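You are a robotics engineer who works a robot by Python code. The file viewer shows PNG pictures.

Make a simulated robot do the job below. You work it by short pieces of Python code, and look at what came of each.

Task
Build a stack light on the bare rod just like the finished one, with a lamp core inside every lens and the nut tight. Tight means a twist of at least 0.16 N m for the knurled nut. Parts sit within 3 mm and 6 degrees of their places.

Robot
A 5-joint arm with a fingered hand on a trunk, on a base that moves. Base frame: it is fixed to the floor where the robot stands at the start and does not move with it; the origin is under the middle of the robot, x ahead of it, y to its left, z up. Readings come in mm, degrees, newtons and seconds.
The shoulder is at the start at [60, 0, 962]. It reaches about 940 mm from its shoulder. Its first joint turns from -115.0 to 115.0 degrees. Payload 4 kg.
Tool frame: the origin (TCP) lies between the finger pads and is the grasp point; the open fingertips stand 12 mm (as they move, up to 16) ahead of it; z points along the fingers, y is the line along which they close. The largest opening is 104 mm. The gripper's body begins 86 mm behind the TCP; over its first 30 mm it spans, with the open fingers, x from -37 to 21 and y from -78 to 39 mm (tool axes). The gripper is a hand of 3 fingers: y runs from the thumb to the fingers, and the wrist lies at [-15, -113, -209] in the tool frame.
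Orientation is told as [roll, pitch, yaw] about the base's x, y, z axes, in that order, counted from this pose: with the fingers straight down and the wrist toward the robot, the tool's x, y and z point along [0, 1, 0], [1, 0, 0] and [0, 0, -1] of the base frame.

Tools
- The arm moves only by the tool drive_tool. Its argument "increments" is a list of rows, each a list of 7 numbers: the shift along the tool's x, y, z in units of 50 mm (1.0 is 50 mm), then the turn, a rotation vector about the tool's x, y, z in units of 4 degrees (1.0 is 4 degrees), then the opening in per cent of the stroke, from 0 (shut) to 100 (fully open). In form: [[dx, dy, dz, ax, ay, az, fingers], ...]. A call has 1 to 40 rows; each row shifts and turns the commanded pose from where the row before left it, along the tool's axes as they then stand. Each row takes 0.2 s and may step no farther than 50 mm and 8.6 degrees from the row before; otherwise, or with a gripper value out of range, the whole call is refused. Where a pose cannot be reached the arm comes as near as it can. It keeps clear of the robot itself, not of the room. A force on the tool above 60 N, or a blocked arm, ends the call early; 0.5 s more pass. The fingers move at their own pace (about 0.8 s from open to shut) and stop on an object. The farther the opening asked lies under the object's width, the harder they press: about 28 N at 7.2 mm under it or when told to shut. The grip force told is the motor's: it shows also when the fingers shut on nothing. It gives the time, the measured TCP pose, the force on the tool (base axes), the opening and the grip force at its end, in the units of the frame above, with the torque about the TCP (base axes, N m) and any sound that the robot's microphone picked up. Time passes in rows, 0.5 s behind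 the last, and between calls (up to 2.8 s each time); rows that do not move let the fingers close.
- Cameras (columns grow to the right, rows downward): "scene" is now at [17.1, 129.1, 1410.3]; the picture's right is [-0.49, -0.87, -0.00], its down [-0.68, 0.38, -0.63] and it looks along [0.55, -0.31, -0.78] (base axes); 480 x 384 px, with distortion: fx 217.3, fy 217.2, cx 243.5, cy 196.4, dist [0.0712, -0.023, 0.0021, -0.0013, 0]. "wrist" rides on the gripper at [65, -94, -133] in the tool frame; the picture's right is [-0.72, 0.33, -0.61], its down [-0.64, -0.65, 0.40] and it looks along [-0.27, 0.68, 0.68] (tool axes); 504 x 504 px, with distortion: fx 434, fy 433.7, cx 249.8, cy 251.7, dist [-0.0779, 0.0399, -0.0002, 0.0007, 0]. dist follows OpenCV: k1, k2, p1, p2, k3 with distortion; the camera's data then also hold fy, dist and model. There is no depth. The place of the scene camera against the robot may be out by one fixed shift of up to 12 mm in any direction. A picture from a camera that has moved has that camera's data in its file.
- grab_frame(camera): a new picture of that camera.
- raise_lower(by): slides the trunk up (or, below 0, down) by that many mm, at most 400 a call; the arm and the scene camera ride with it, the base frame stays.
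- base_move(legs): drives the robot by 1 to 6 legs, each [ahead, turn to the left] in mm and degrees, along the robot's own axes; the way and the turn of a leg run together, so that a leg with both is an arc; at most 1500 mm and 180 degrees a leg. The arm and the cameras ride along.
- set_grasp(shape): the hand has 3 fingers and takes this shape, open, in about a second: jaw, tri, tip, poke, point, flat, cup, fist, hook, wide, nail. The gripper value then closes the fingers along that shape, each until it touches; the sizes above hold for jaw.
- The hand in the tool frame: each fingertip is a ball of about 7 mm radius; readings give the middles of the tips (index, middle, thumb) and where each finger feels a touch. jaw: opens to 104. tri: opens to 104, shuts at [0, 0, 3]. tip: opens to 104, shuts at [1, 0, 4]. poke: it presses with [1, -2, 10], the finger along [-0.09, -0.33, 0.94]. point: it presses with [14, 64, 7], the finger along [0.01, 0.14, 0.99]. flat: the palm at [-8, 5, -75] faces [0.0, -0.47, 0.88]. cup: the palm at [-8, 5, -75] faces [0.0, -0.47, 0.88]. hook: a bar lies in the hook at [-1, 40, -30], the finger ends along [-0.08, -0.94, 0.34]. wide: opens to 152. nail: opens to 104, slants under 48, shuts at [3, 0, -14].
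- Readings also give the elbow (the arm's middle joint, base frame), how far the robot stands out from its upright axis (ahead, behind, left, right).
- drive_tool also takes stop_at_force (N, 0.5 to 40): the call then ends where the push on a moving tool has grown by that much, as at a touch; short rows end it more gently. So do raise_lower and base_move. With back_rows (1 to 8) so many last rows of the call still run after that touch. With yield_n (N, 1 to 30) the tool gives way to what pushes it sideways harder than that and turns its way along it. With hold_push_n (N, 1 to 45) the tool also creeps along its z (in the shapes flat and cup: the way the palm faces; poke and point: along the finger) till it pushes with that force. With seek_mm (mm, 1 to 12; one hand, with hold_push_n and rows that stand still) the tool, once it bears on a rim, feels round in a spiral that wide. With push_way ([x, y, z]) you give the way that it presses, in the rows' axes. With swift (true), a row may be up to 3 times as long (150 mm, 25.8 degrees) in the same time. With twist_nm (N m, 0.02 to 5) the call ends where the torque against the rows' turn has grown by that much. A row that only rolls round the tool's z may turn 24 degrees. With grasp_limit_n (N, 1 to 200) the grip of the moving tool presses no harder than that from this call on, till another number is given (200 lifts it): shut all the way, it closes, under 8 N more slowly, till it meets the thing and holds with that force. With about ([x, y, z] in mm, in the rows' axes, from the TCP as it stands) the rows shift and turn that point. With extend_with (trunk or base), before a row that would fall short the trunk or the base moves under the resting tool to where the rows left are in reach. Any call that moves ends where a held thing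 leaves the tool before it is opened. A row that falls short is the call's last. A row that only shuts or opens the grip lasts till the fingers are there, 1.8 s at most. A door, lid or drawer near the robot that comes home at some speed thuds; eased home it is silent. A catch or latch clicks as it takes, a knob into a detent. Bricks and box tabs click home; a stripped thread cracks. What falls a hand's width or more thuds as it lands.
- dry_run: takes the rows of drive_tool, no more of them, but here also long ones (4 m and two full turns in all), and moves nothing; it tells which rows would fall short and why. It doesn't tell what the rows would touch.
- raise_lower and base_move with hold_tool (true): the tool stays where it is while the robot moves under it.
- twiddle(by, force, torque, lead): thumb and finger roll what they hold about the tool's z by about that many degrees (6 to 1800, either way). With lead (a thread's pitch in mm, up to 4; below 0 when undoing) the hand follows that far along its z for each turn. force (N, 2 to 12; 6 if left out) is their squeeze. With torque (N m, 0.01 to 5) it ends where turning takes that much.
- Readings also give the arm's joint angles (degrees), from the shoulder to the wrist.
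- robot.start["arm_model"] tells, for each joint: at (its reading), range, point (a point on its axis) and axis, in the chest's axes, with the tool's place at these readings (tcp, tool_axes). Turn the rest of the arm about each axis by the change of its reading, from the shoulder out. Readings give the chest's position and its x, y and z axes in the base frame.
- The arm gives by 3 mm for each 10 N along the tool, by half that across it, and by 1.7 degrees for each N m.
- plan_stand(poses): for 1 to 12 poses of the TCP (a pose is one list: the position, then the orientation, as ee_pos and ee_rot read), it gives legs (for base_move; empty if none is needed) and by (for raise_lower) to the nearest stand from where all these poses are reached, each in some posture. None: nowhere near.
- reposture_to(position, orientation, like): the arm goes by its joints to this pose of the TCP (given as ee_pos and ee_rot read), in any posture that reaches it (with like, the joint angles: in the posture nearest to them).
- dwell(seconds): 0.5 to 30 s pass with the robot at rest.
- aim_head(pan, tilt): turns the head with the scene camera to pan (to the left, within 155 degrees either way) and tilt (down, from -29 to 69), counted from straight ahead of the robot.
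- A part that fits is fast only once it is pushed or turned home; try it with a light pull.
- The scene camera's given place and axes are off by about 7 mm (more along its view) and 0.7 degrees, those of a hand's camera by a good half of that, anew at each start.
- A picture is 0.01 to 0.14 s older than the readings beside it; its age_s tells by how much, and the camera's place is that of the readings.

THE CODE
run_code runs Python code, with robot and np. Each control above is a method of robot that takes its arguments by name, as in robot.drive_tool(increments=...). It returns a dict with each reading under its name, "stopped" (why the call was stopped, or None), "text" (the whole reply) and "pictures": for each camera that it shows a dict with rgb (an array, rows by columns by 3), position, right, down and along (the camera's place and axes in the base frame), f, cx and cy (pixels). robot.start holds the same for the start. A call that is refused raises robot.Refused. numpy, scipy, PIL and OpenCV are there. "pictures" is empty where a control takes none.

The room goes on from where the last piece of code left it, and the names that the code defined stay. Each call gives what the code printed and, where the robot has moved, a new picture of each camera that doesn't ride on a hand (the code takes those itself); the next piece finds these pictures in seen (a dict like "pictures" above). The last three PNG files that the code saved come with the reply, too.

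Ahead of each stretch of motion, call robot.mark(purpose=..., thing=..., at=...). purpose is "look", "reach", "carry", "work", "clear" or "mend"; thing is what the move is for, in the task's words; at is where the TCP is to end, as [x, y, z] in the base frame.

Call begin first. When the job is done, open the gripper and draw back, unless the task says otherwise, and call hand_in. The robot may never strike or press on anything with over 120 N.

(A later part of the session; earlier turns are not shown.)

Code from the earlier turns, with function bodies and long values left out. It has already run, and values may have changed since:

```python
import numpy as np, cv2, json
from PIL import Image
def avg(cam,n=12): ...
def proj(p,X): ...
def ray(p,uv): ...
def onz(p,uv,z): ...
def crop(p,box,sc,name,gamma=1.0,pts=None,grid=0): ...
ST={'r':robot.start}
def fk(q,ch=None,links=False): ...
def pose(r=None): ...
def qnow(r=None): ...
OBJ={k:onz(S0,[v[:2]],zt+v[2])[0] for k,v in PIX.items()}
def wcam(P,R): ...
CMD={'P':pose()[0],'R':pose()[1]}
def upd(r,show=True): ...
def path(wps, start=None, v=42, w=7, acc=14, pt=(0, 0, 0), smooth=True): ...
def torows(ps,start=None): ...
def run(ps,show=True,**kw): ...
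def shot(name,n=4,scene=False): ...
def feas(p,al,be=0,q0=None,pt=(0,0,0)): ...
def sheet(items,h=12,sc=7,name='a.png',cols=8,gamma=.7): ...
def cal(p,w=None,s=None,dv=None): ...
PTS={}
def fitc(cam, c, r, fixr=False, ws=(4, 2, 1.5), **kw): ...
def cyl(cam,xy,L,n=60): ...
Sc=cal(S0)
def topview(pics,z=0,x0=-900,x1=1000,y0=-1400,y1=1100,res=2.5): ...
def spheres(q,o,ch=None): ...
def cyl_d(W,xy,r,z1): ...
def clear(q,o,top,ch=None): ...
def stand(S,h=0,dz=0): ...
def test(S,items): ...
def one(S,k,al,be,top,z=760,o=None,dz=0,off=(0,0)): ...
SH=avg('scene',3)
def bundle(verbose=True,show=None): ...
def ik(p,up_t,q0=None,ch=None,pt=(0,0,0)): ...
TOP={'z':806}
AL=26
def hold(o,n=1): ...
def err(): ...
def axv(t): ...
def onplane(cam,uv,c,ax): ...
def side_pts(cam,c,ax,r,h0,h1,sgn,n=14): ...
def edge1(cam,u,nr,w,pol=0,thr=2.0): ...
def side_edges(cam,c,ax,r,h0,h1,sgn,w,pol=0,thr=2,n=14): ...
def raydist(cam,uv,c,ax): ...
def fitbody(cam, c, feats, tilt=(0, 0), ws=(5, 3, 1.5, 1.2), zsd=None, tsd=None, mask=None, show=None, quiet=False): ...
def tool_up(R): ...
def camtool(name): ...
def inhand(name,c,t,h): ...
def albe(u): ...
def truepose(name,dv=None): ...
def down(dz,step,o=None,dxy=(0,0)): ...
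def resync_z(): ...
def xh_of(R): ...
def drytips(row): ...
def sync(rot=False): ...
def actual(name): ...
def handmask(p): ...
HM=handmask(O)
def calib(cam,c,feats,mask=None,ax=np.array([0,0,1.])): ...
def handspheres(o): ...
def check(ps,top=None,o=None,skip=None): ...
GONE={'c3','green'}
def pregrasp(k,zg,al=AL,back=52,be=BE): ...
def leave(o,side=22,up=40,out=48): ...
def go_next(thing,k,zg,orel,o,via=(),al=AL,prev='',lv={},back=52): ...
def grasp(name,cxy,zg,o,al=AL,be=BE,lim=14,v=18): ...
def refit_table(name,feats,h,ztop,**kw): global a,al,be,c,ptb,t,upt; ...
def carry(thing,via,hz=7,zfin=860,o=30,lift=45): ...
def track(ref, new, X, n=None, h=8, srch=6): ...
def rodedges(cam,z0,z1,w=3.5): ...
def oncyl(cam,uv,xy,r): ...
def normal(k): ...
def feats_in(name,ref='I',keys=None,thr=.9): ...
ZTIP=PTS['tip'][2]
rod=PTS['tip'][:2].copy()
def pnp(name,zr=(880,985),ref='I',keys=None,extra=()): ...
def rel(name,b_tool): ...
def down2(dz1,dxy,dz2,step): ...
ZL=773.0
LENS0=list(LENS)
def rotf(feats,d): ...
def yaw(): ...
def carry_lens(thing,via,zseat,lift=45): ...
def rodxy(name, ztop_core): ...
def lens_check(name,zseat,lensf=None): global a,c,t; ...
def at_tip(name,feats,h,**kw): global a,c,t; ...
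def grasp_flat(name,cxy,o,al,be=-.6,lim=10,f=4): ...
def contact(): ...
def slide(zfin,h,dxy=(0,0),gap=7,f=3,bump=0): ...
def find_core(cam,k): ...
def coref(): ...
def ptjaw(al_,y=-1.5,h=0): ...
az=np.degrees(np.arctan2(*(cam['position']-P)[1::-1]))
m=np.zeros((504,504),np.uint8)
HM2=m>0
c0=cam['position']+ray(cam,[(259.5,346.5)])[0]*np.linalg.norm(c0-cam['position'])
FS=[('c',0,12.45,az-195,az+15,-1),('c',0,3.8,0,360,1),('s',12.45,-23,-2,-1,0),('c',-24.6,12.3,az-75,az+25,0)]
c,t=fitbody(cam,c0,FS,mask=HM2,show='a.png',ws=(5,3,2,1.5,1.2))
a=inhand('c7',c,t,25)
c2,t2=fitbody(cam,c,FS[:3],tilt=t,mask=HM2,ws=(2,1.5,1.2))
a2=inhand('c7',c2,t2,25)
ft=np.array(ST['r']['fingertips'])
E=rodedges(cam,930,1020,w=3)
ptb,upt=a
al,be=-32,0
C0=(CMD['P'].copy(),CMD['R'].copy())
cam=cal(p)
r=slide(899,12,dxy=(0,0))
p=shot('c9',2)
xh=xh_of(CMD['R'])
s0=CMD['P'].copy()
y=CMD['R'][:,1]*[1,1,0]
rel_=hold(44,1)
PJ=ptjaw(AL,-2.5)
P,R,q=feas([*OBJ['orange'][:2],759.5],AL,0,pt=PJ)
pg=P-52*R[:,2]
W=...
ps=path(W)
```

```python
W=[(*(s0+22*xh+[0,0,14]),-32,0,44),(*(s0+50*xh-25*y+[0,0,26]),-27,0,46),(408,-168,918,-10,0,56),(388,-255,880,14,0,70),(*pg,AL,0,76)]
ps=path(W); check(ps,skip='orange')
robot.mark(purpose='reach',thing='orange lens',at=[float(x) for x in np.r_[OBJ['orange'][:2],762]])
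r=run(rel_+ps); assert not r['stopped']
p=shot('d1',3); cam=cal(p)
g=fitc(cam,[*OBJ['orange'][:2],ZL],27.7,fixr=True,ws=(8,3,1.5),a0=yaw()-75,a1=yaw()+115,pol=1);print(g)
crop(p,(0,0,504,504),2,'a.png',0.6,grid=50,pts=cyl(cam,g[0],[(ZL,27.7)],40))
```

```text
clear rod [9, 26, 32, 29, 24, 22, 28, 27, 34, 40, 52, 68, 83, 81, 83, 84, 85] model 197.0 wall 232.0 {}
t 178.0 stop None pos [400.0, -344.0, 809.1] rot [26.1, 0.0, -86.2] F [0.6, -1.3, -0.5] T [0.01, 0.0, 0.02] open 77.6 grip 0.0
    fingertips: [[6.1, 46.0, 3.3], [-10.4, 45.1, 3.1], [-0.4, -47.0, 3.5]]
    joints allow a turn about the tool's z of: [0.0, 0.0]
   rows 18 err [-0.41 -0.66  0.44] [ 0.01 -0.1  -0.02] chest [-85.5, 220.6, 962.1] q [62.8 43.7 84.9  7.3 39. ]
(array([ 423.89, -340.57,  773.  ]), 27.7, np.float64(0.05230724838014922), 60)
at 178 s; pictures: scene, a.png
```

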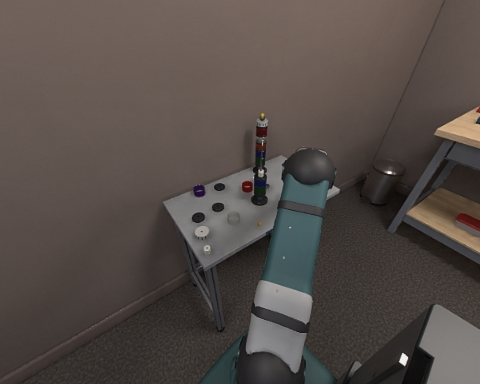

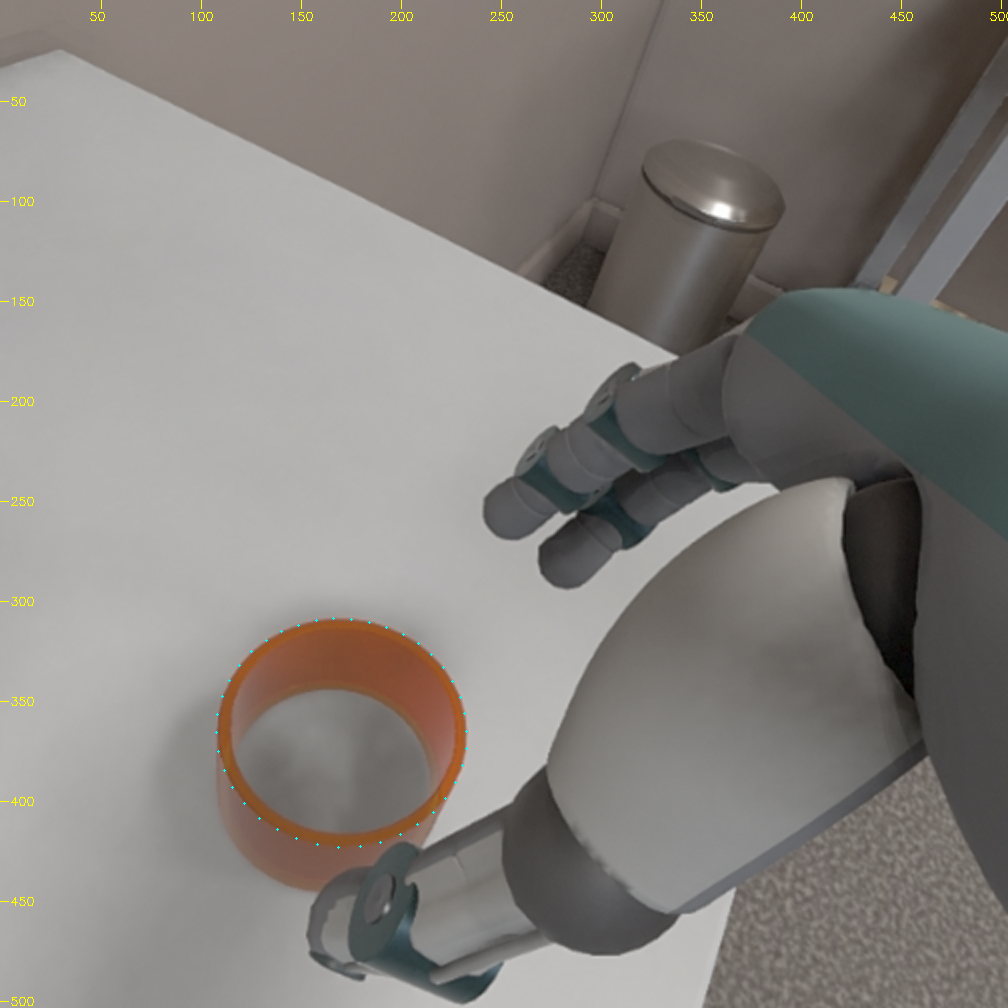

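```python
def graspj(name,cxy,zg,o,al,pt,lim=14,omin=10):
    e=camtool(name)[0]-CMD['P']; ez=(actual(name)-CMD['P'])[2]*.5
    r=run(path([(cxy[0]-e[0],cxy[1]-e[1],zg-ez,al,0,o,18)],pt=pt,acc=9),show=False); assert not r['stopped']
    r=run(hold(0),grasp_limit_n=lim); assert not r['stopped'] and r['opening']>omin
    return r
r=graspj('d1',g[0],759.5,76,AL,ptjaw(AL,-1.5),omin=40); zpick=pose()[0][2]
p=shot('d2',3)
PTG=ptjaw(AL,-2)
refit_table('d2',rotf(LENS0,yaw()+42),33,ZL,mask=HM,show='b.png')
GONE.add('orange')
ps=carry_lens('orange lens',[(436,-312,960),(462,-258,ZTIP+8)],879)
```

```text
t 181.0 stop None pos [423.0, -343.0, 761.9] rot [25.9, 0.1, -84.8] F [0.9, -0.3, -0.4] T [0.0, 0.01, 0.02] open 49.7 grip 13.5
    mean force: [0.16, -0.03, 0.04]
    fingertips: [[5.4, 31.8, 4.3], [-11.3, 31.5, 3.4], [-0.5, -33.1, 3.4]]
    touch: [[3.5, 26.5, 2.8], [-11.5, 25.6, 3.5], [-0.5, -28.3, 2.7]]
    joints allow a turn about the tool's z of: [0.0, 0.0]
   rows 1 err [ 0.17 -1.14  0.08] [ 0.09  0.11 -0.15] chest [-85.4, 220.5, 962.1] q [61.3 50.1 81.4  4.5 39. ]
fit c [ 422.56 -340.51  773.13] tilt [-0.33 -0.13] sd [0.04 0.06 0.11 0.06 0.04] n [71, 28, 55, 12, 7] res 0.061
in hand [-9.88 -2.81 20.3 ] 25.5 -0.0 xh -0.3
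lens dist/height [(83, -11), (63, 6), (44, 13), (25, 16), (9, 9), (2, -8), (1, -35)]
clear rod [56, 65, 63, 60, 58, 67, 83, 68, 51, 40, 34, 31, 27, 19, 18, 18, 18, 18, 18, 17] model 175.0 wall 267.0 {}
at 181 s; pictures: scene, b.png
```

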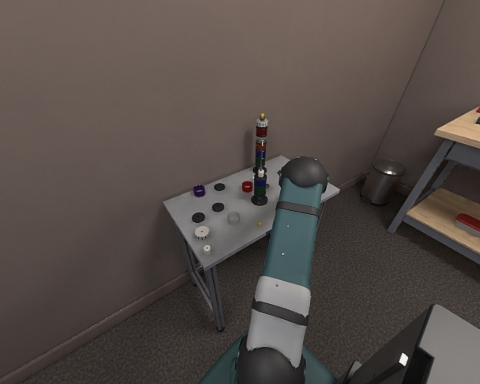

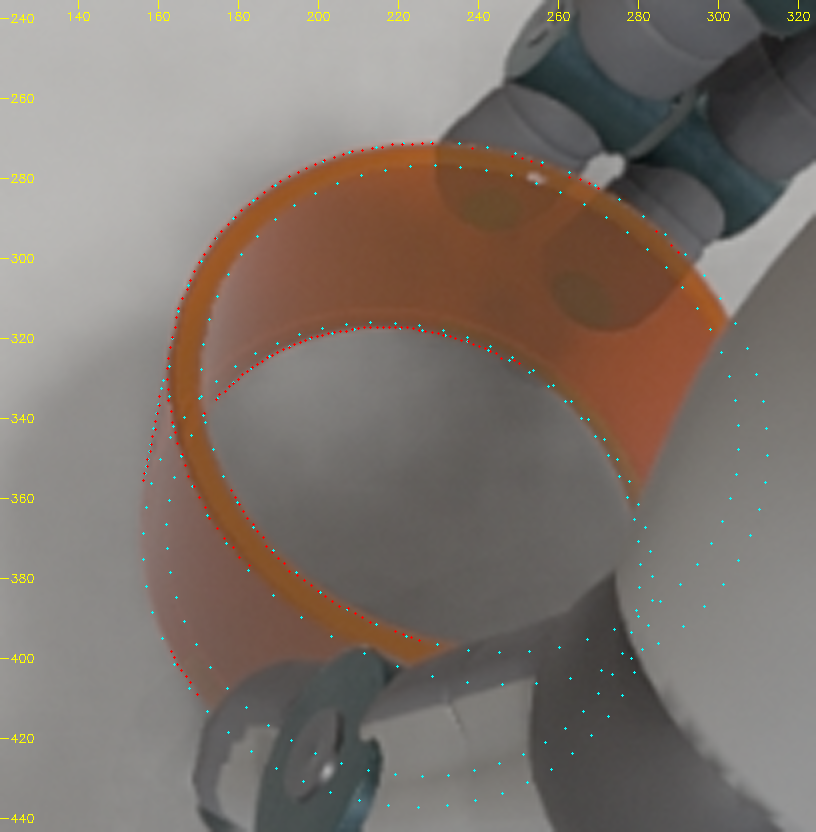

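```python
r=run(ps); assert not r['stopped']
off=lens_check('d3',878.6)
```

```text
t 182.5 stop stopped in row 6: the held thing left the tool; the commanded pose is now the measured one pos [426.3, -335.5, 859.7] rot [25.5, 0.0, -83.7] F [-0.6, 0.3, 0.5] T [-0.03, 0.01, -0.04] open 18.4 grip 0.0
    fingertips: [[5.2, 16.5, 3.6], [-10.6, 18.3, 3.7], [0.6, -17.3, 2.5]]
    joints allow a turn about the tool's z of: [0.0, 0.0]
    heard: thud
    stopped in row 6: the held thing left the tool; the commanded pose is now the measured one
   rows 20 err [ -66.79 -126.08  -50.87] [ -0.03  -0.04 -11.01] chest [-84.8, 222.1, 962.4] q [60.7 40.8 80.5 14.8 38.4]
Traceback (most recent call last):
  File "code87", line 2, in <module>
    r=run(ps); assert not r['stopped']
                      ^^^^^^^^^^^^^^^^
AssertionError
at 183 s; pictures: scene
```

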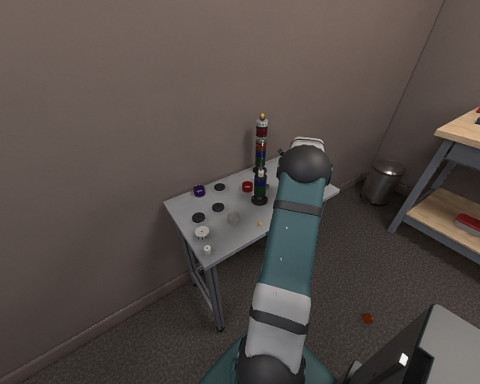

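```python
GONE.discard('orange')
S2=avg('scene',10); S2b=avg('scene',4); print({k:v for k,v in S2.items() if k!='rgb'})
print(np.abs(S2['rgb']-S2b['rgb'])[300:340,350:390].max())
a_=crop(S2,(347,298,387,338),14,None,0.6,grid=10); b_=crop(S2,(190,150,330,290),4,None,.7)
Image.fromarray(np.hstack([a_,b_])).save('a.png')
print(onz(S2,[(367,318.5)],20))
Image.fromarray(topview([S2,SH,Sc],y0=-1500,y1=1000)).save('b.png')
p=shot('d4',2); crop(p,(0,0,504,504),1,'c.png',0.6)
```

```text
{'position': array([ -86. ,  323.8, 1428.6]), 'right': array([-0.62, -0.79, -0.  ]), 'down': array([-0.51,  0.4 , -0.77]), 'along': array([ 0.6 , -0.47, -0.64]), 'f': 217.3, 'cx': 243.5, 'cy': 196.4, 'fy': 217.2, 'dist': array([ 0.07, -0.02,  0.  , -0.  ,  0.  ]), 'model': 'radial', 'age_s': 0.112, 'std': np.float32(0.7165052)}
1.7999992
[[-102.72 -593.86   20.  ]]
at 186 s; pictures: a.png, b.png, c.png
```

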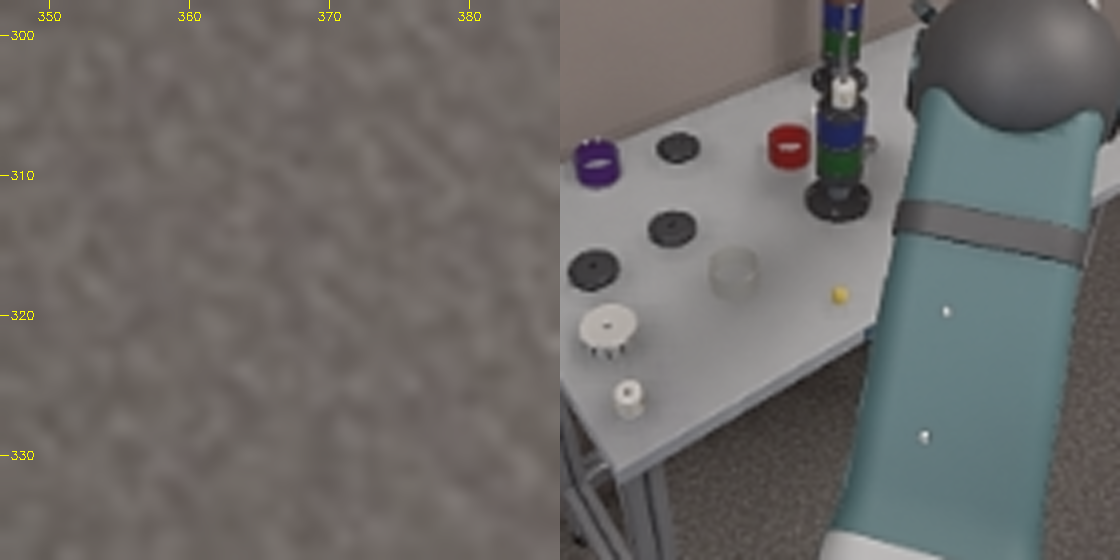

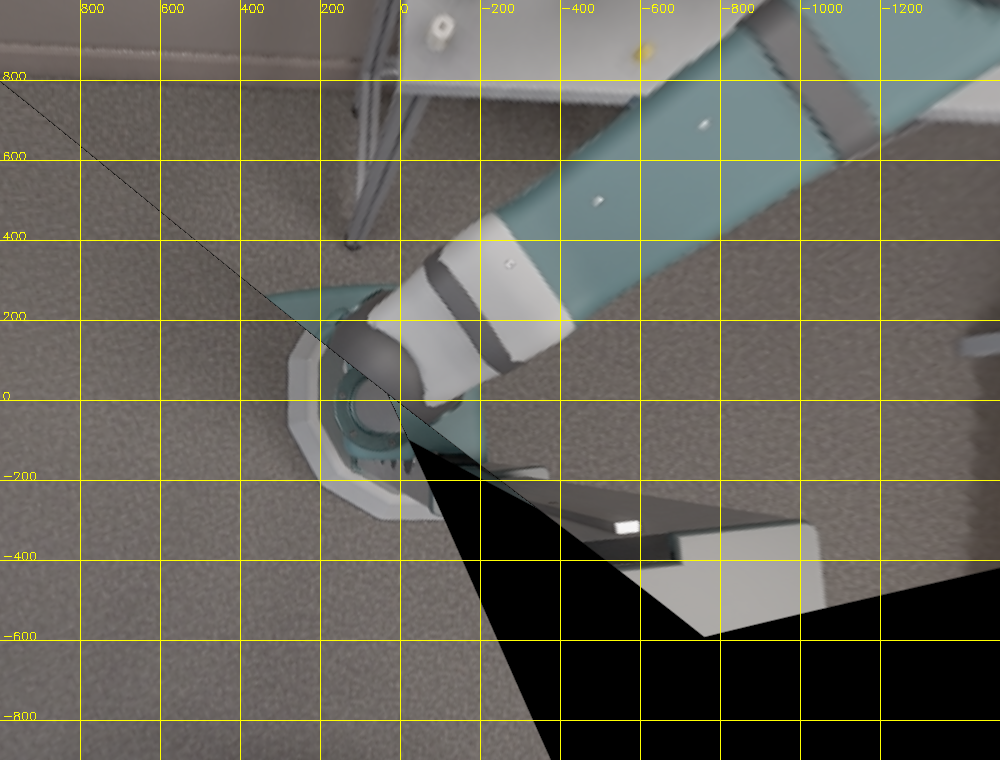

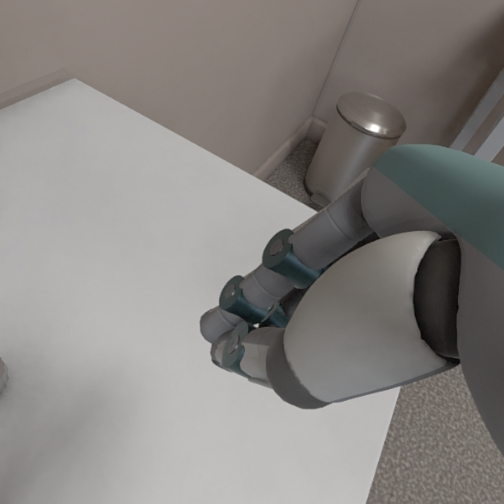

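```python
CMD['P'],CMD['R']=pose(); CMD['o']=0; sync(True)
robot.mark(purpose='mend',thing='orange lens',at=[float(x) for x in pose()[0]])
r=upd(robot.aim_head(pan=-150,tilt=45))
S3=avg('scene',4); print({k:v for k,v in S3.items() if k!='rgb'})
crop(S3,(0,0,480,384),2.5,'a.png',0.6,grid=50)
```

```text
t 188.4 stop None pos [426.9, -336.2, 858.5] rot [25.5, 0.0, -83.7] F [0.3, 0.6, -0.3] T [0.0, 0.02, -0.01] open 0.0 grip 14.0
    fingertips: [[7.8, 1.2, 3.7], [-10.5, 2.0, 2.3], [-1.7, -3.1, 2.3]]
{'position': array([-241.4,  328.7, 1420.2]), 'right': array([-0.6,  0.8,  0. ]), 'down': array([ 0.57,  0.42, -0.71]), 'along': array([-0.57, -0.42, -0.71]), 'f': 217.3, 'cx': 243.5, 'cy': 196.4, 'fy': 217.2, 'dist': array([ 0.07, -0.02,  0.  , -0.  ,  0.  ]), 'model': 'radial', 'age_s': 0.137, 'std': np.float32(0.6032986)}
at 188 s; pictures: scene, a.png
```

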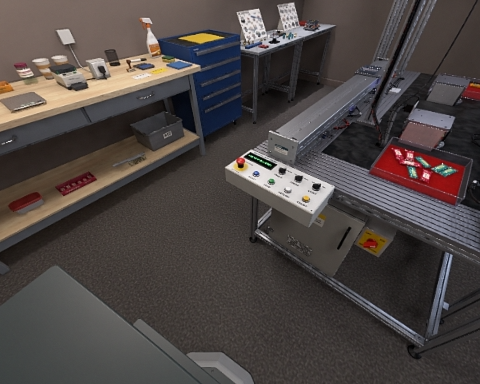

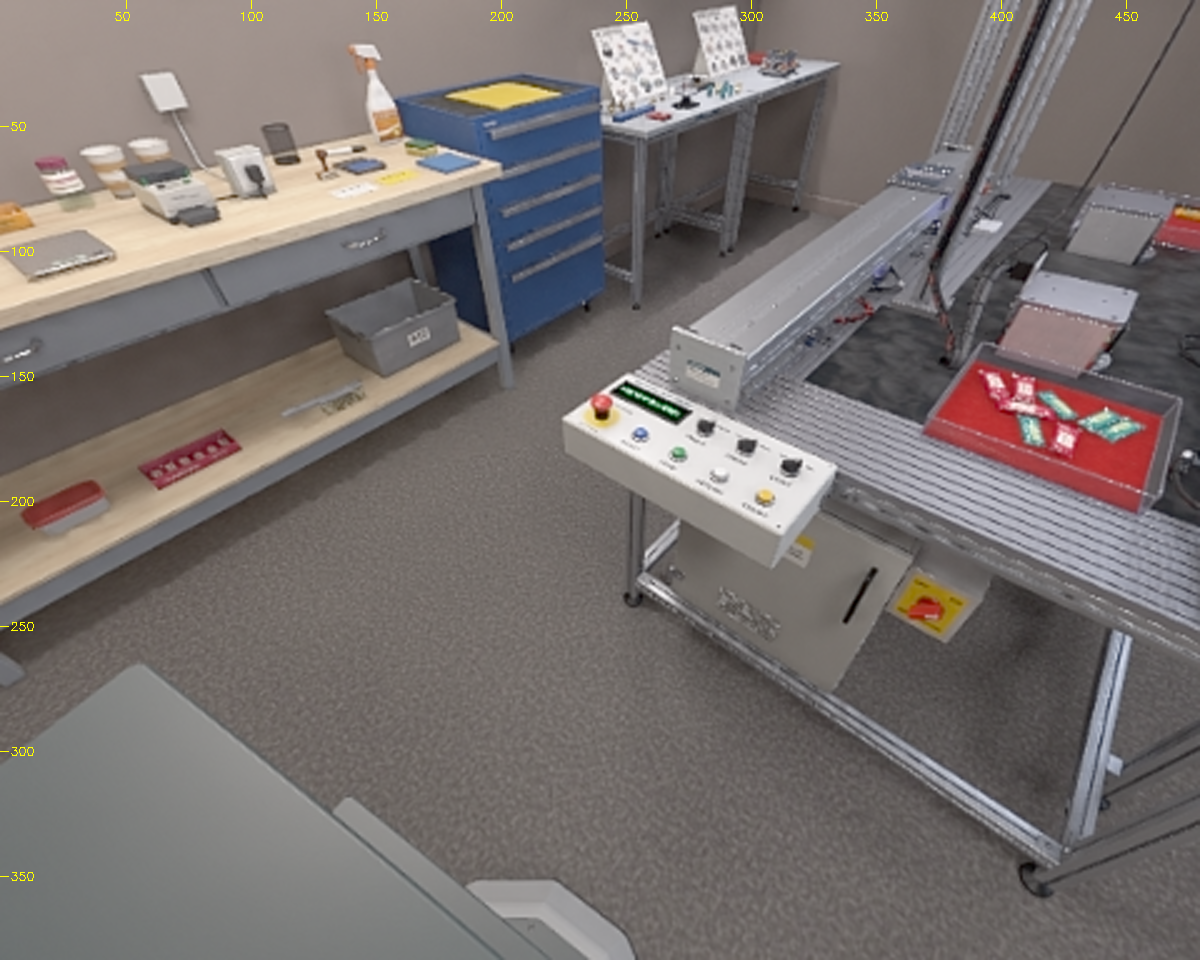

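```python
S3=avg('scene',12)
Image.fromarray(topview([S3,S2,SH],x0=-2600,x1=900,y0=-2200,y1=1200,res=3.2)).save('a.png')
def orange_map(p):
    im=p['rgb']; s=(im[...,0]-im[...,2])/(im.sum(2)+20); return np.clip((s-.07)/.25,0,1)
o=np.clip(S3['rgb']/255,0,1)**.45*255
Image.fromarray(cv2.resize(np.uint8(o[100:300,0:300]),None,fx=4,fy=4,interpolation=cv2.INTER_CUBIC)).save('b.png')
Image.fromarray(cv2.resize(np.uint8(orange_map(S3)*255),None,fx=2,fy=2)).save('c.png')
```

```text
at 188 s; pictures: a.png, b.png, c.png
```

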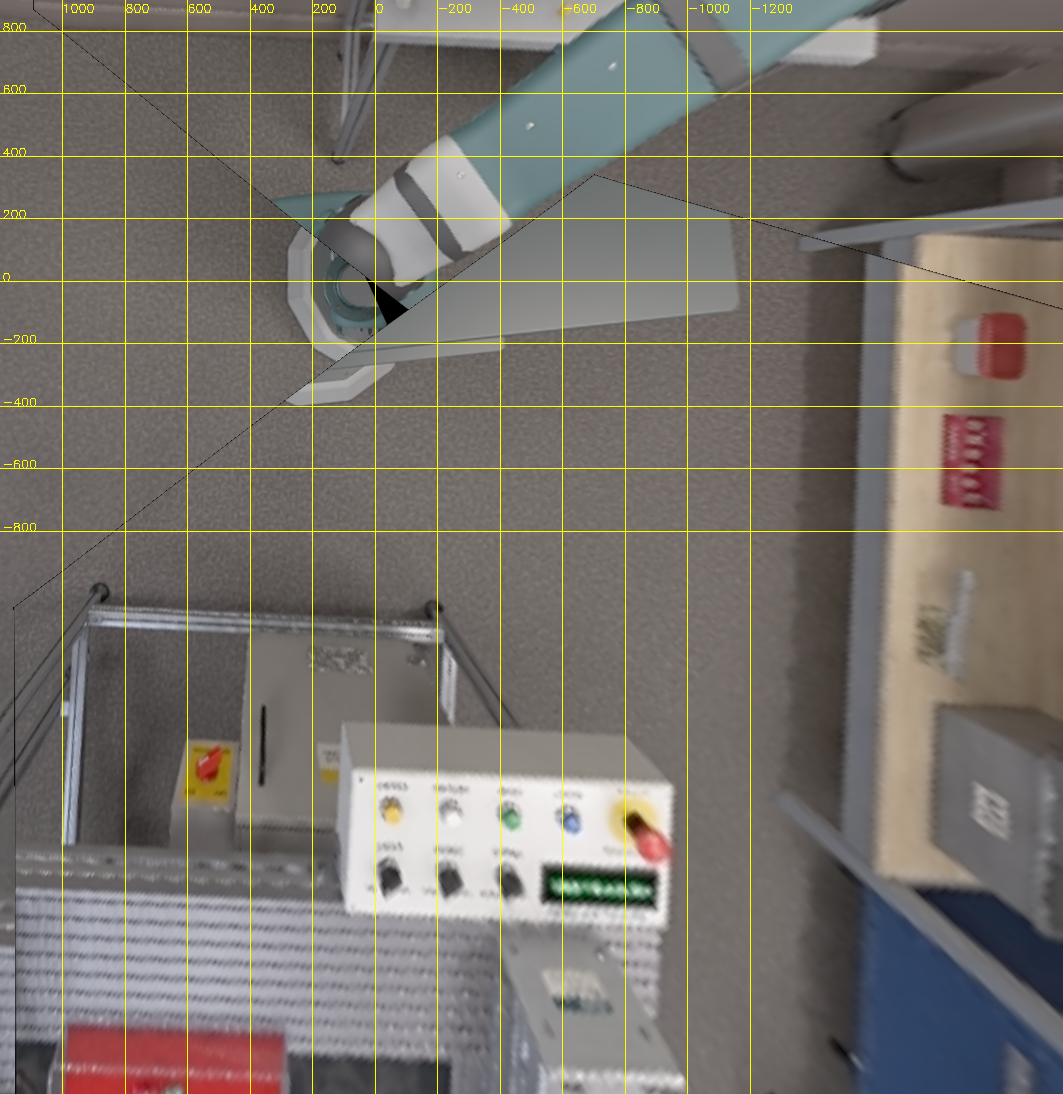

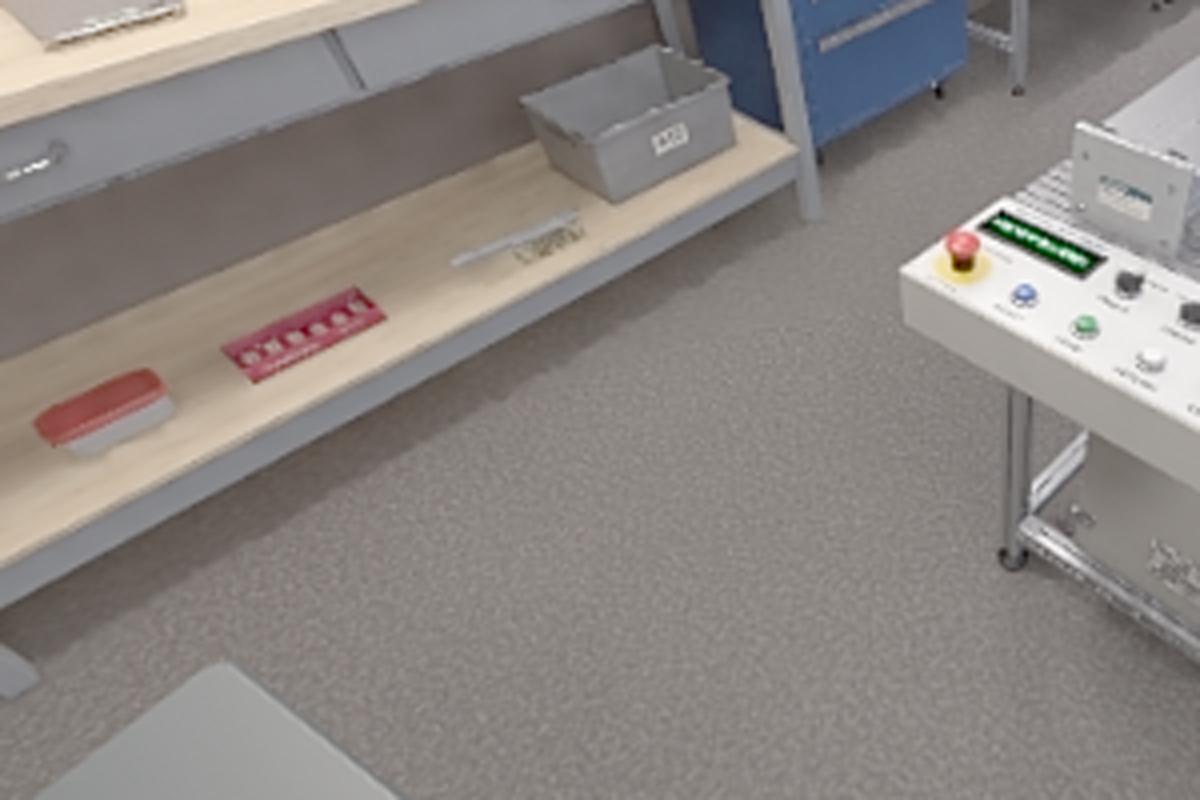

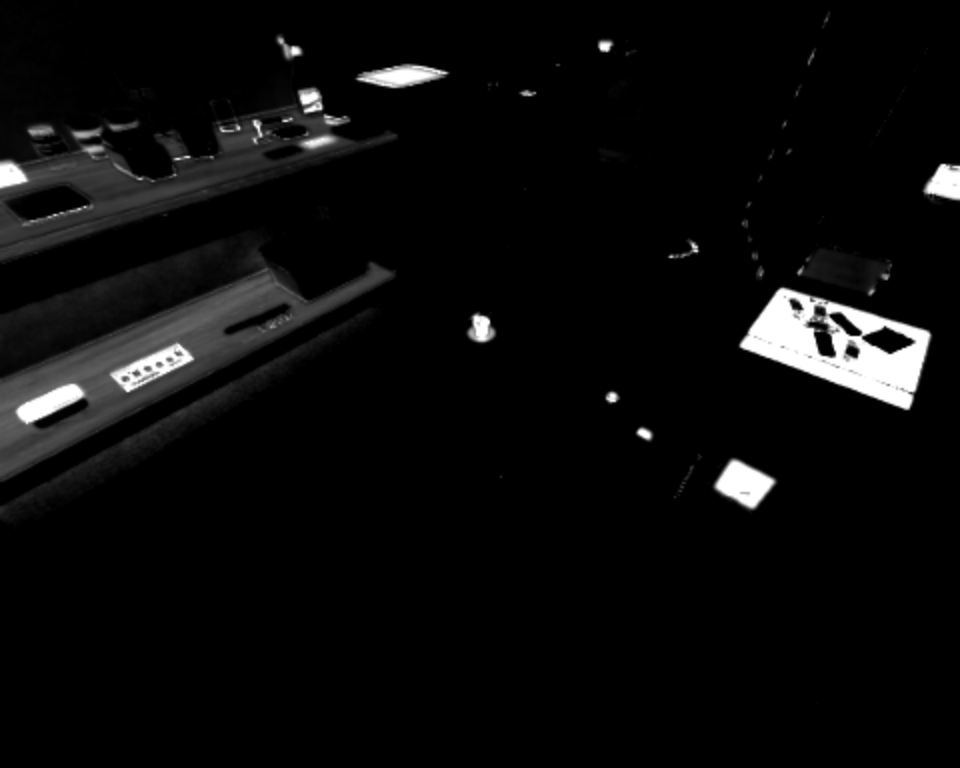

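```python
ps=path([(330,-250,900,15,0,50),(235,-170,920,0,0,76)])
check(ps); print(robot.dry_run(increments=torows(ps))['text'])
r=run(ps); assert not r['stopped']
r=upd(robot.base_move(legs=[[0,-80]])); print(r['robot x, y, heading'])
r=upd(robot.aim_head(pan=-20,tilt=50))
CMD['P'],CMD['R']=pose(); sync(True)
S4=avg('scene',4); crop(S4,(0,0,480,384),2,'a.png',0.6,grid=50)
p=shot('d5',3); crop(p,(0,0,504,504),2,'b.png',0.6,grid=50)
```

```text
clear rod [67, 80, 101, 125, 141, 160, 177, 189, 195] model 226.0 wall 352.0 {}
every row is in reach
fingertips at the last pose, as now bent (base frame): [[243.0, -173.0, 915.0], [227.0, -183.0, 917.0], [233.0, -173.0, 917.0]]
t 190.7 stop None pos [237.1, -175.0, 920.6] rot [0.0, -0.2, -58.8] F [-1.0, -0.7, 0.4] T [0.01, 0.0, 0.02] open 81.4 grip 0.0
    fingertips: [[6.1, 46.4, 3.3], [-10.6, 47.1, 4.1], [-0.3, -47.4, 2.8]]
    joints allow a turn about the tool's z of: [0.0, 0.0]
   rows 9 err [ 2.1 -5.   0.6] [-0.17 -0.1  -0.14] chest [-84.9, 221.4, 962.3] q [ 65.5   2.7 121.8  18.3   0. ]
t 194.5 stop None pos [-435.6, -150.8, 919.6] rot [0.0, -0.2, -141.1] F [-0.3, 0.5, -0.4] T [-0.02, -0.01, 0.03] open 81.4 grip 0.1
    fingertips: [[6.1, 46.4, 3.3], [-10.6, 47.1, 4.1], [-0.3, -47.4, 2.8]]
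[-84.2, 218.9, -75.8]
t 197.0 stop None pos [-435.4, -151.0, 919.7] rot [0.0, -0.2, -141.0] F [0.2, -0.1, 0.0] T [0.02, 0.01, -0.01] open 81.4 grip 0.1
    fingertips: [[6.1, 46.4, 3.3], [-10.6, 47.1, 4.1], [-0.3, -47.4, 2.8]]
at 197 s; pictures: scene, a.png, b.png
```

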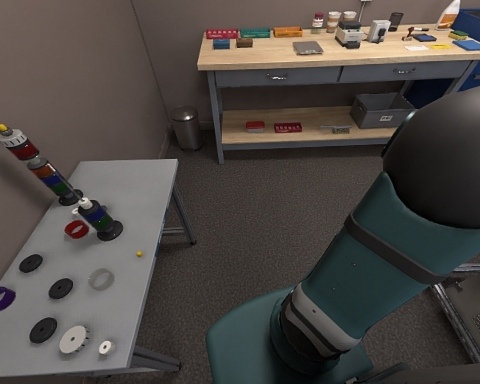

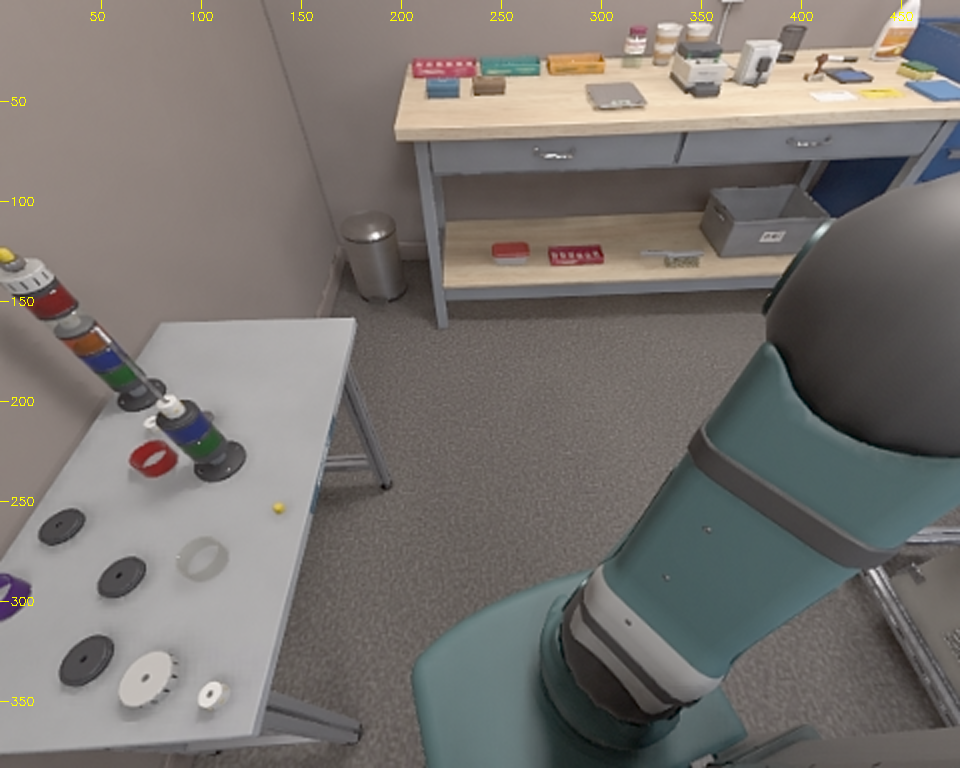

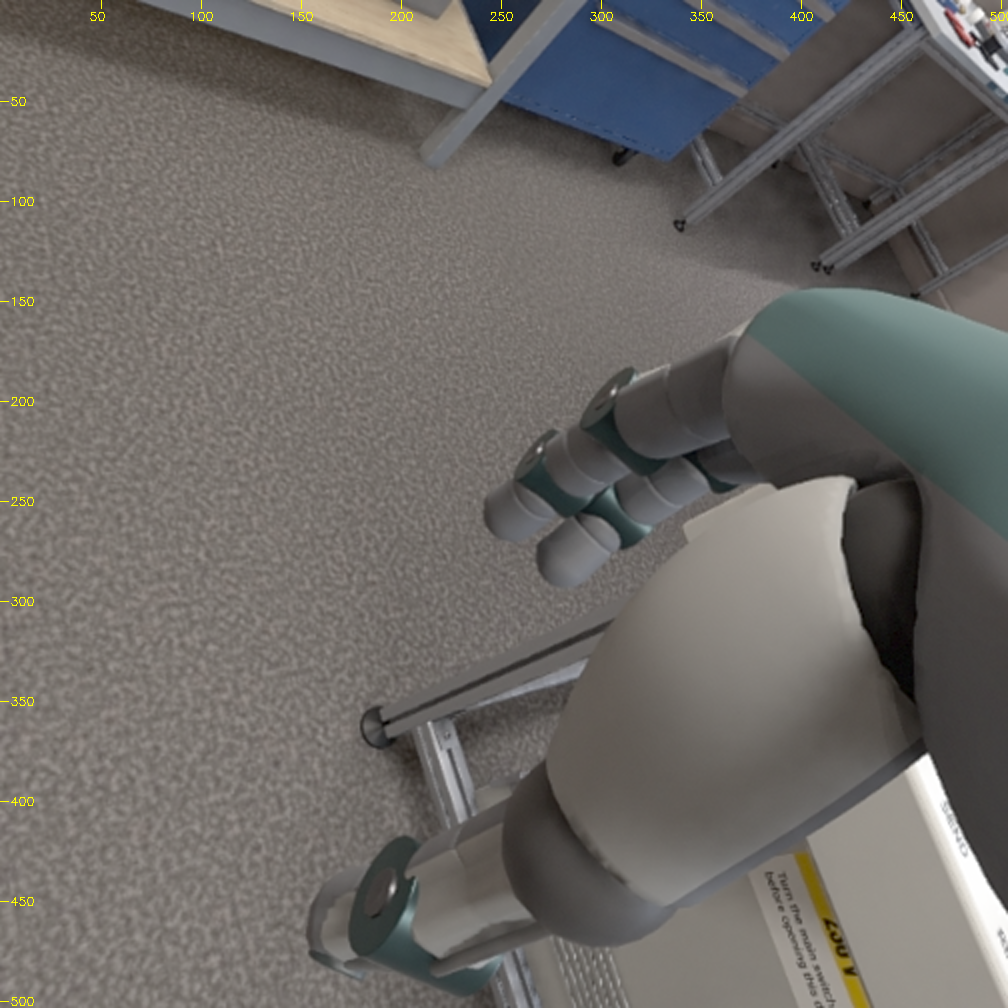

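```python
r=upd(robot.raise_lower(by=-400)); print(r['chest position'])
CMD['P'],CMD['R']=pose(); sync(True)
ps=path([(-430,-330,330,0,-25,76),(-440,-400,160,0,-45,76)])
print(robot.dry_run(increments=torows(ps))['text'])
P,R=ps[-1][:2]; cm=cal(wcam(P,R)); print(cm['position'],proj(cm,[(100,-1900,0),(-700,-1900,0),(-1600,-1900,0),(-2400,-1600,0),(-3000,-600,0)]))
```

```text
t 202.3 stop None pos [-434.3, -149.7, 519.9] rot [0.0, -0.3, -141.1] F [-0.8, 0.2, 1.5] T [-0.03, -0.01, -0.04] open 81.4 grip 0.1
    fingertips: [[6.1, 46.4, 3.3], [-10.6, 47.1, 4.1], [-0.3, -47.4, 2.8]]
[-84.5, 221.9, 562.7]
Traceback (most recent call last):
  File "code92", line 4, in <module>
    ps=path([(-430,-330,330,0,-25,76),(-440,-400,160,0,-45,76)])
  File "code6", line 40, in path
    Pp,Rr,q=feas(x[:3],x[3],x[4],q,pt); out.append((Pp,Rr,float(np.clip(x[5],0,100))))
            ~~~~^^^^^^^^^^^^^^^^^^^^^^
  File "code9", line 4, in feas
    if e>0.3: raise RuntimeError(f'IK miss {p} {al} {be} {e} {q}')
              ^^^^^^^^^^^^^^^^^^^^^^^^^^^^^^^^^^^^^^^^^^^^^^^^^^^^
RuntimeError: IK miss [-436.78 -389.37  198.14] 0.0 -40.66878662063522 13.311875435937967 [51.13 94.38 12.31 75.51 39.56]
at 202 s; pictures: scene
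```

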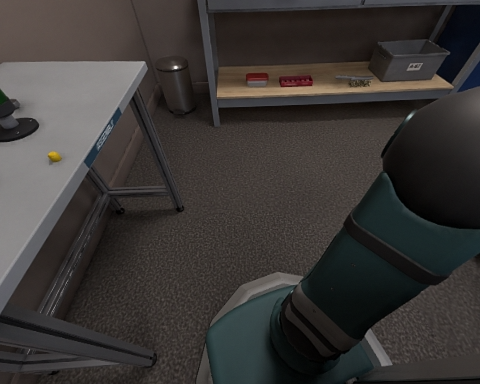

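```python
ps=path([(-420,-300,330,0,22,76),(-430,-370,170,0,40,76)])
print(robot.dry_run(increments=torows(ps))['text'])
P,R=ps[-1][:2]; cm=cal(wcam(P,R)); print(cm['position'],proj(cm,[(100,-1900,0),(-700,-1900,0),(-1600,-1900,0),(-2400,-1600,0),(-3000,-600,0)]))
r=run(ps); assert not r['stopped']
p=shot('d6',6); crop(p,(0,0,504,504),2.4,'a.png',0.55,grid=50)
```

```text
every row is in reach
fingertips at the last pose, as now bent (base frame): [[-447.0, -405.0, 197.0], [-461.0, -395.0, 197.0], [-410.0, -342.0, 138.0]]
[-290.9  -281.95  210.82] [[-745.51 -508.97]
 [   0.36   63.2 ]
 [ 175.41  197.77]
 [ 286.04  291.23]
 [ 440.13  439.46]]
t 205.3 stop None pos [-428.0, -367.3, 169.1] rot [0.0, -39.8, -125.4] F [-0.7, 0.1, 0.5] T [0.01, -0.02, 0.03] open 82.0 grip 0.0
    fingertips: [[6.1, 46.4, 3.3], [-10.6, 47.1, 4.1], [-0.3, -47.4, 2.8]]
    joints allow a turn about the tool's z of: [0.0, 0.0]
   rows 13 err [ 2.   2.7 -0.9] [ 0.16 -0.12 -0.01] chest [-84.5, 221.9, 562.8] q [ 50.   76.3  96.5 -69.6  -0.1]
at 205 s; pictures: scene, a.png
```

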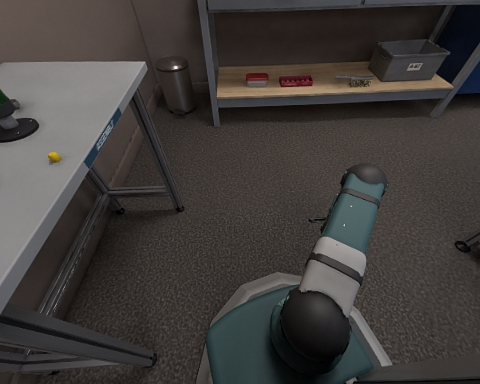

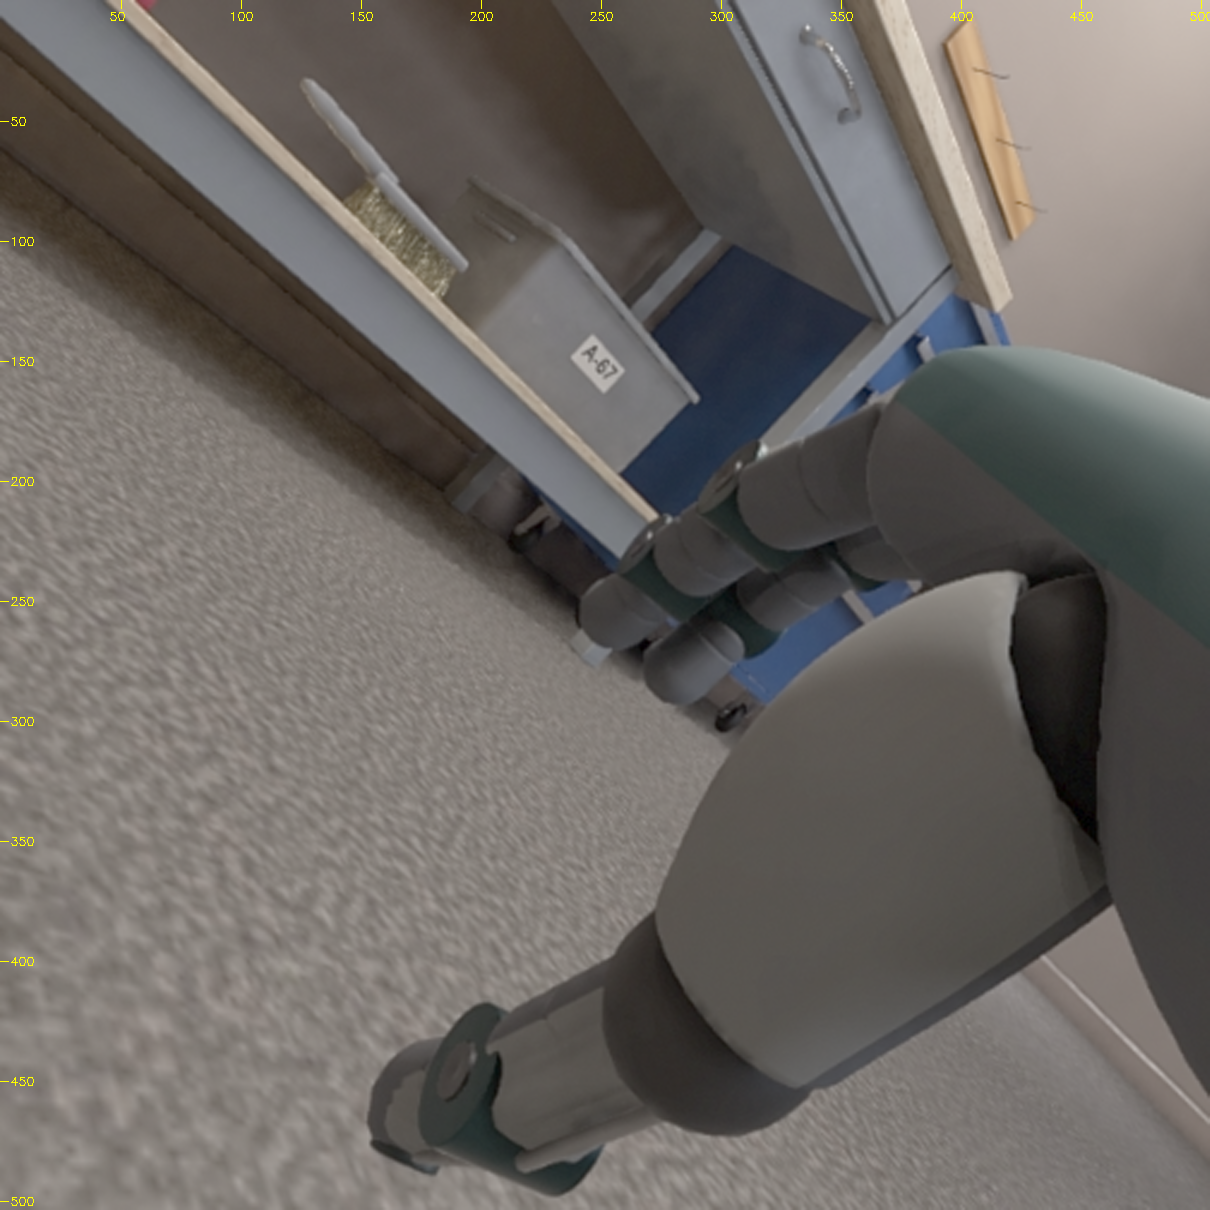

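```python
def arc(daz,dz=0,n=None):
    q0,_=ik(CMD['P'],CMD['R'].T@[0,0,1.],qnow()); n=n or int(abs(daz)/3.2)+2; out=[]
    for s in (1-np.cos(np.linspace(0,np.pi,n+1)[1:]))/2:
        q=q0.copy(); q[0]+=daz*s; P,R=fk(q); out.append((P,R,CMD['o']))
    return out
ps=arc(34); print(ps[-1][0],robot.dry_run(increments=torows(ps))['text'])
r=run(ps); assert not r['stopped']
p=shot('d7',6); crop(p,(0,0,504,504),2.4,'a.png',0.55,grid=50)
Image.fromarray(np.uint8(orange_map(p)*255)).save('b.png')
```

```text
[-666.86  -77.05  170.02] every row is in reach
fingertips at the last pose, as now bent (base frame): [[-701.0, -96.0, 197.0], [-707.0, -80.0, 197.0], [-635.0, -65.0, 138.0]]
t 208.2 stop None pos [-667.1, -78.0, 170.9] rot [0.3, -39.9, -159.4] F [-0.5, -0.5, 0.6] T [0.0, 0.03, 0.0] open 82.0 grip 0.0
    fingertips: [[6.1, 46.4, 3.3], [-10.6, 47.1, 4.1], [-0.3, -47.4, 2.8]]
    joints allow a turn about the tool's z of: [0.0, 0.0]
   rows 12 err [-0.24 -0.95  0.88] [-0.18 -0.17  0.18] chest [-84.5, 221.9, 562.7] q [ 83.9  76.5  96.  -69.5   0.1]
at 208 s; pictures: scene, a.png, b.png
```

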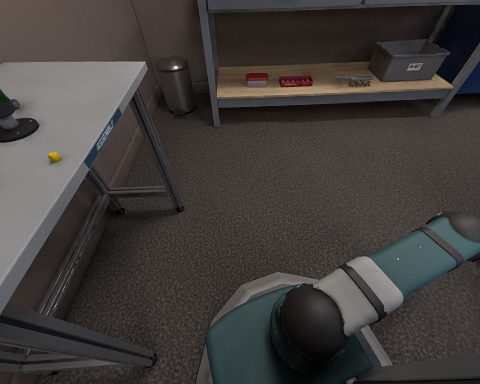

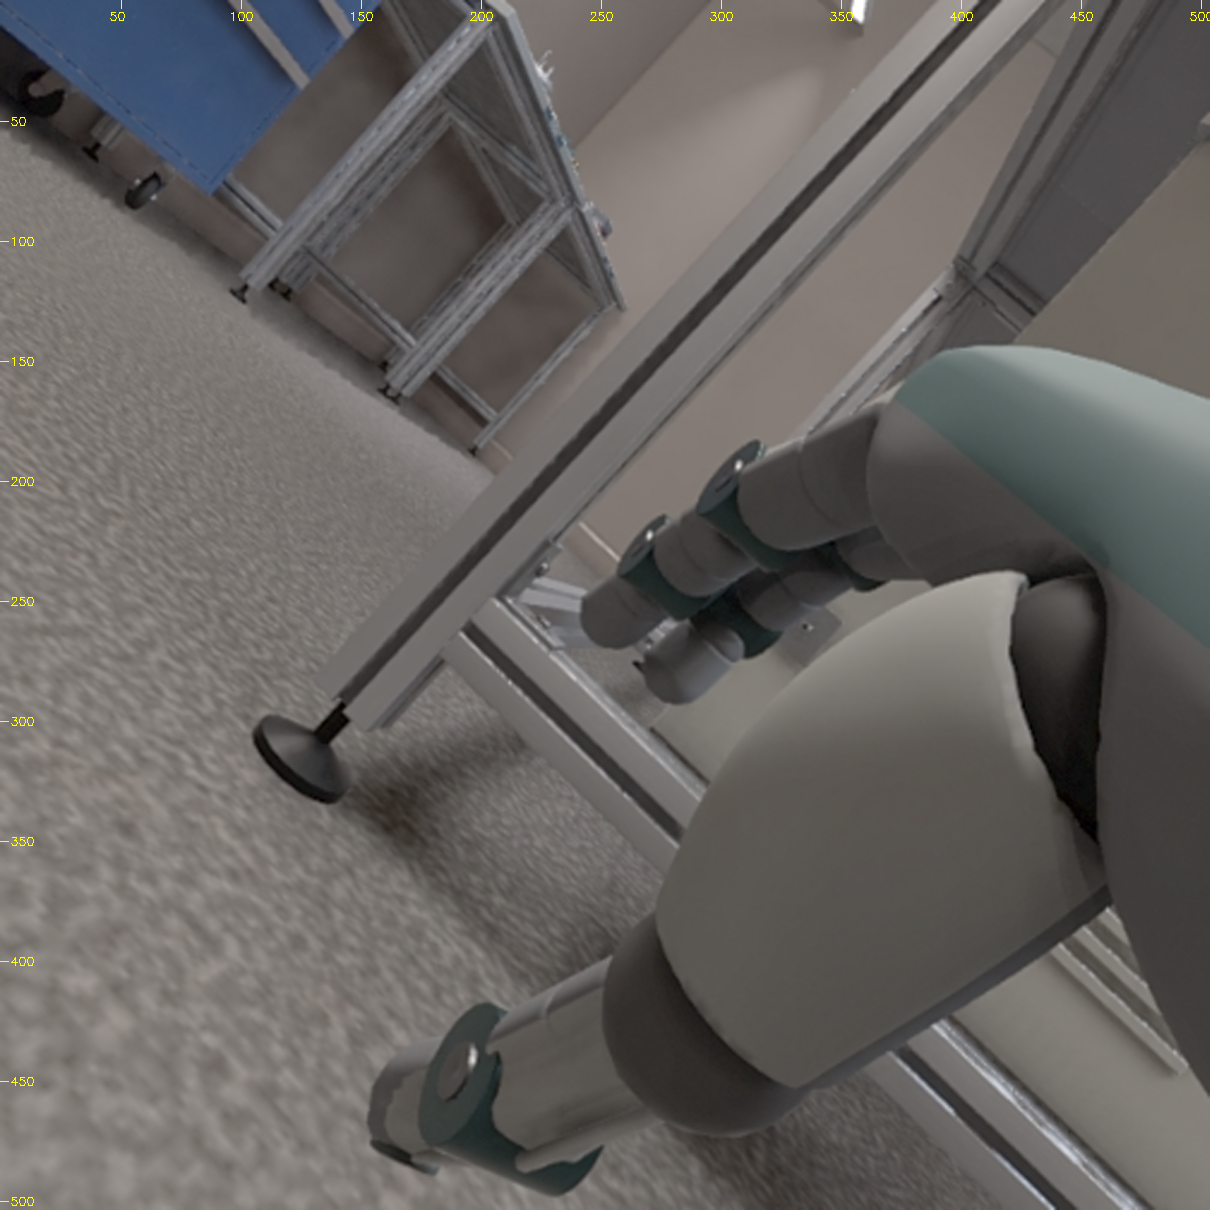

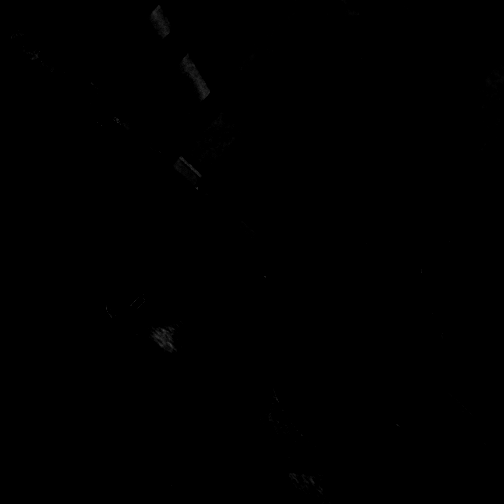

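```python
r=run(arc(-18),show=False); assert not r['stopped']
p=shot('d8',6); crop(p,(0,0,504,504),2.2,'a.png',0.55,grid=50)
ps=arc(-50); print(ps[-1][0])
r=run(ps); assert not r['stopped']
p=shot('d9',6); crop(p,(0,0,504,504),2.2,'b.png',0.55,grid=50)
```

```text
[ -69.79 -480.45  170.02]
t 214.5 stop None pos [-70.8, -482.6, 171.2] rot [-0.1, -40.0, -91.4] F [0.0, 0.7, 0.5] T [0.02, 0.01, 0.0] open 82.0 grip 0.0
    fingertips: [[6.1, 46.4, 3.3], [-10.6, 47.1, 4.1], [-0.3, -47.4, 2.8]]
    joints allow a turn about the tool's z of: [0.0, 0.0]
   rows 20 err [-1.01 -2.15  1.18] [ 0.    0.08 -0.07] chest [-84.4, 221.9, 562.7] q [ 15.9  76.6  95.7 -69.4   0. ]
at 214 s; pictures: scene, a.png, b.png
```

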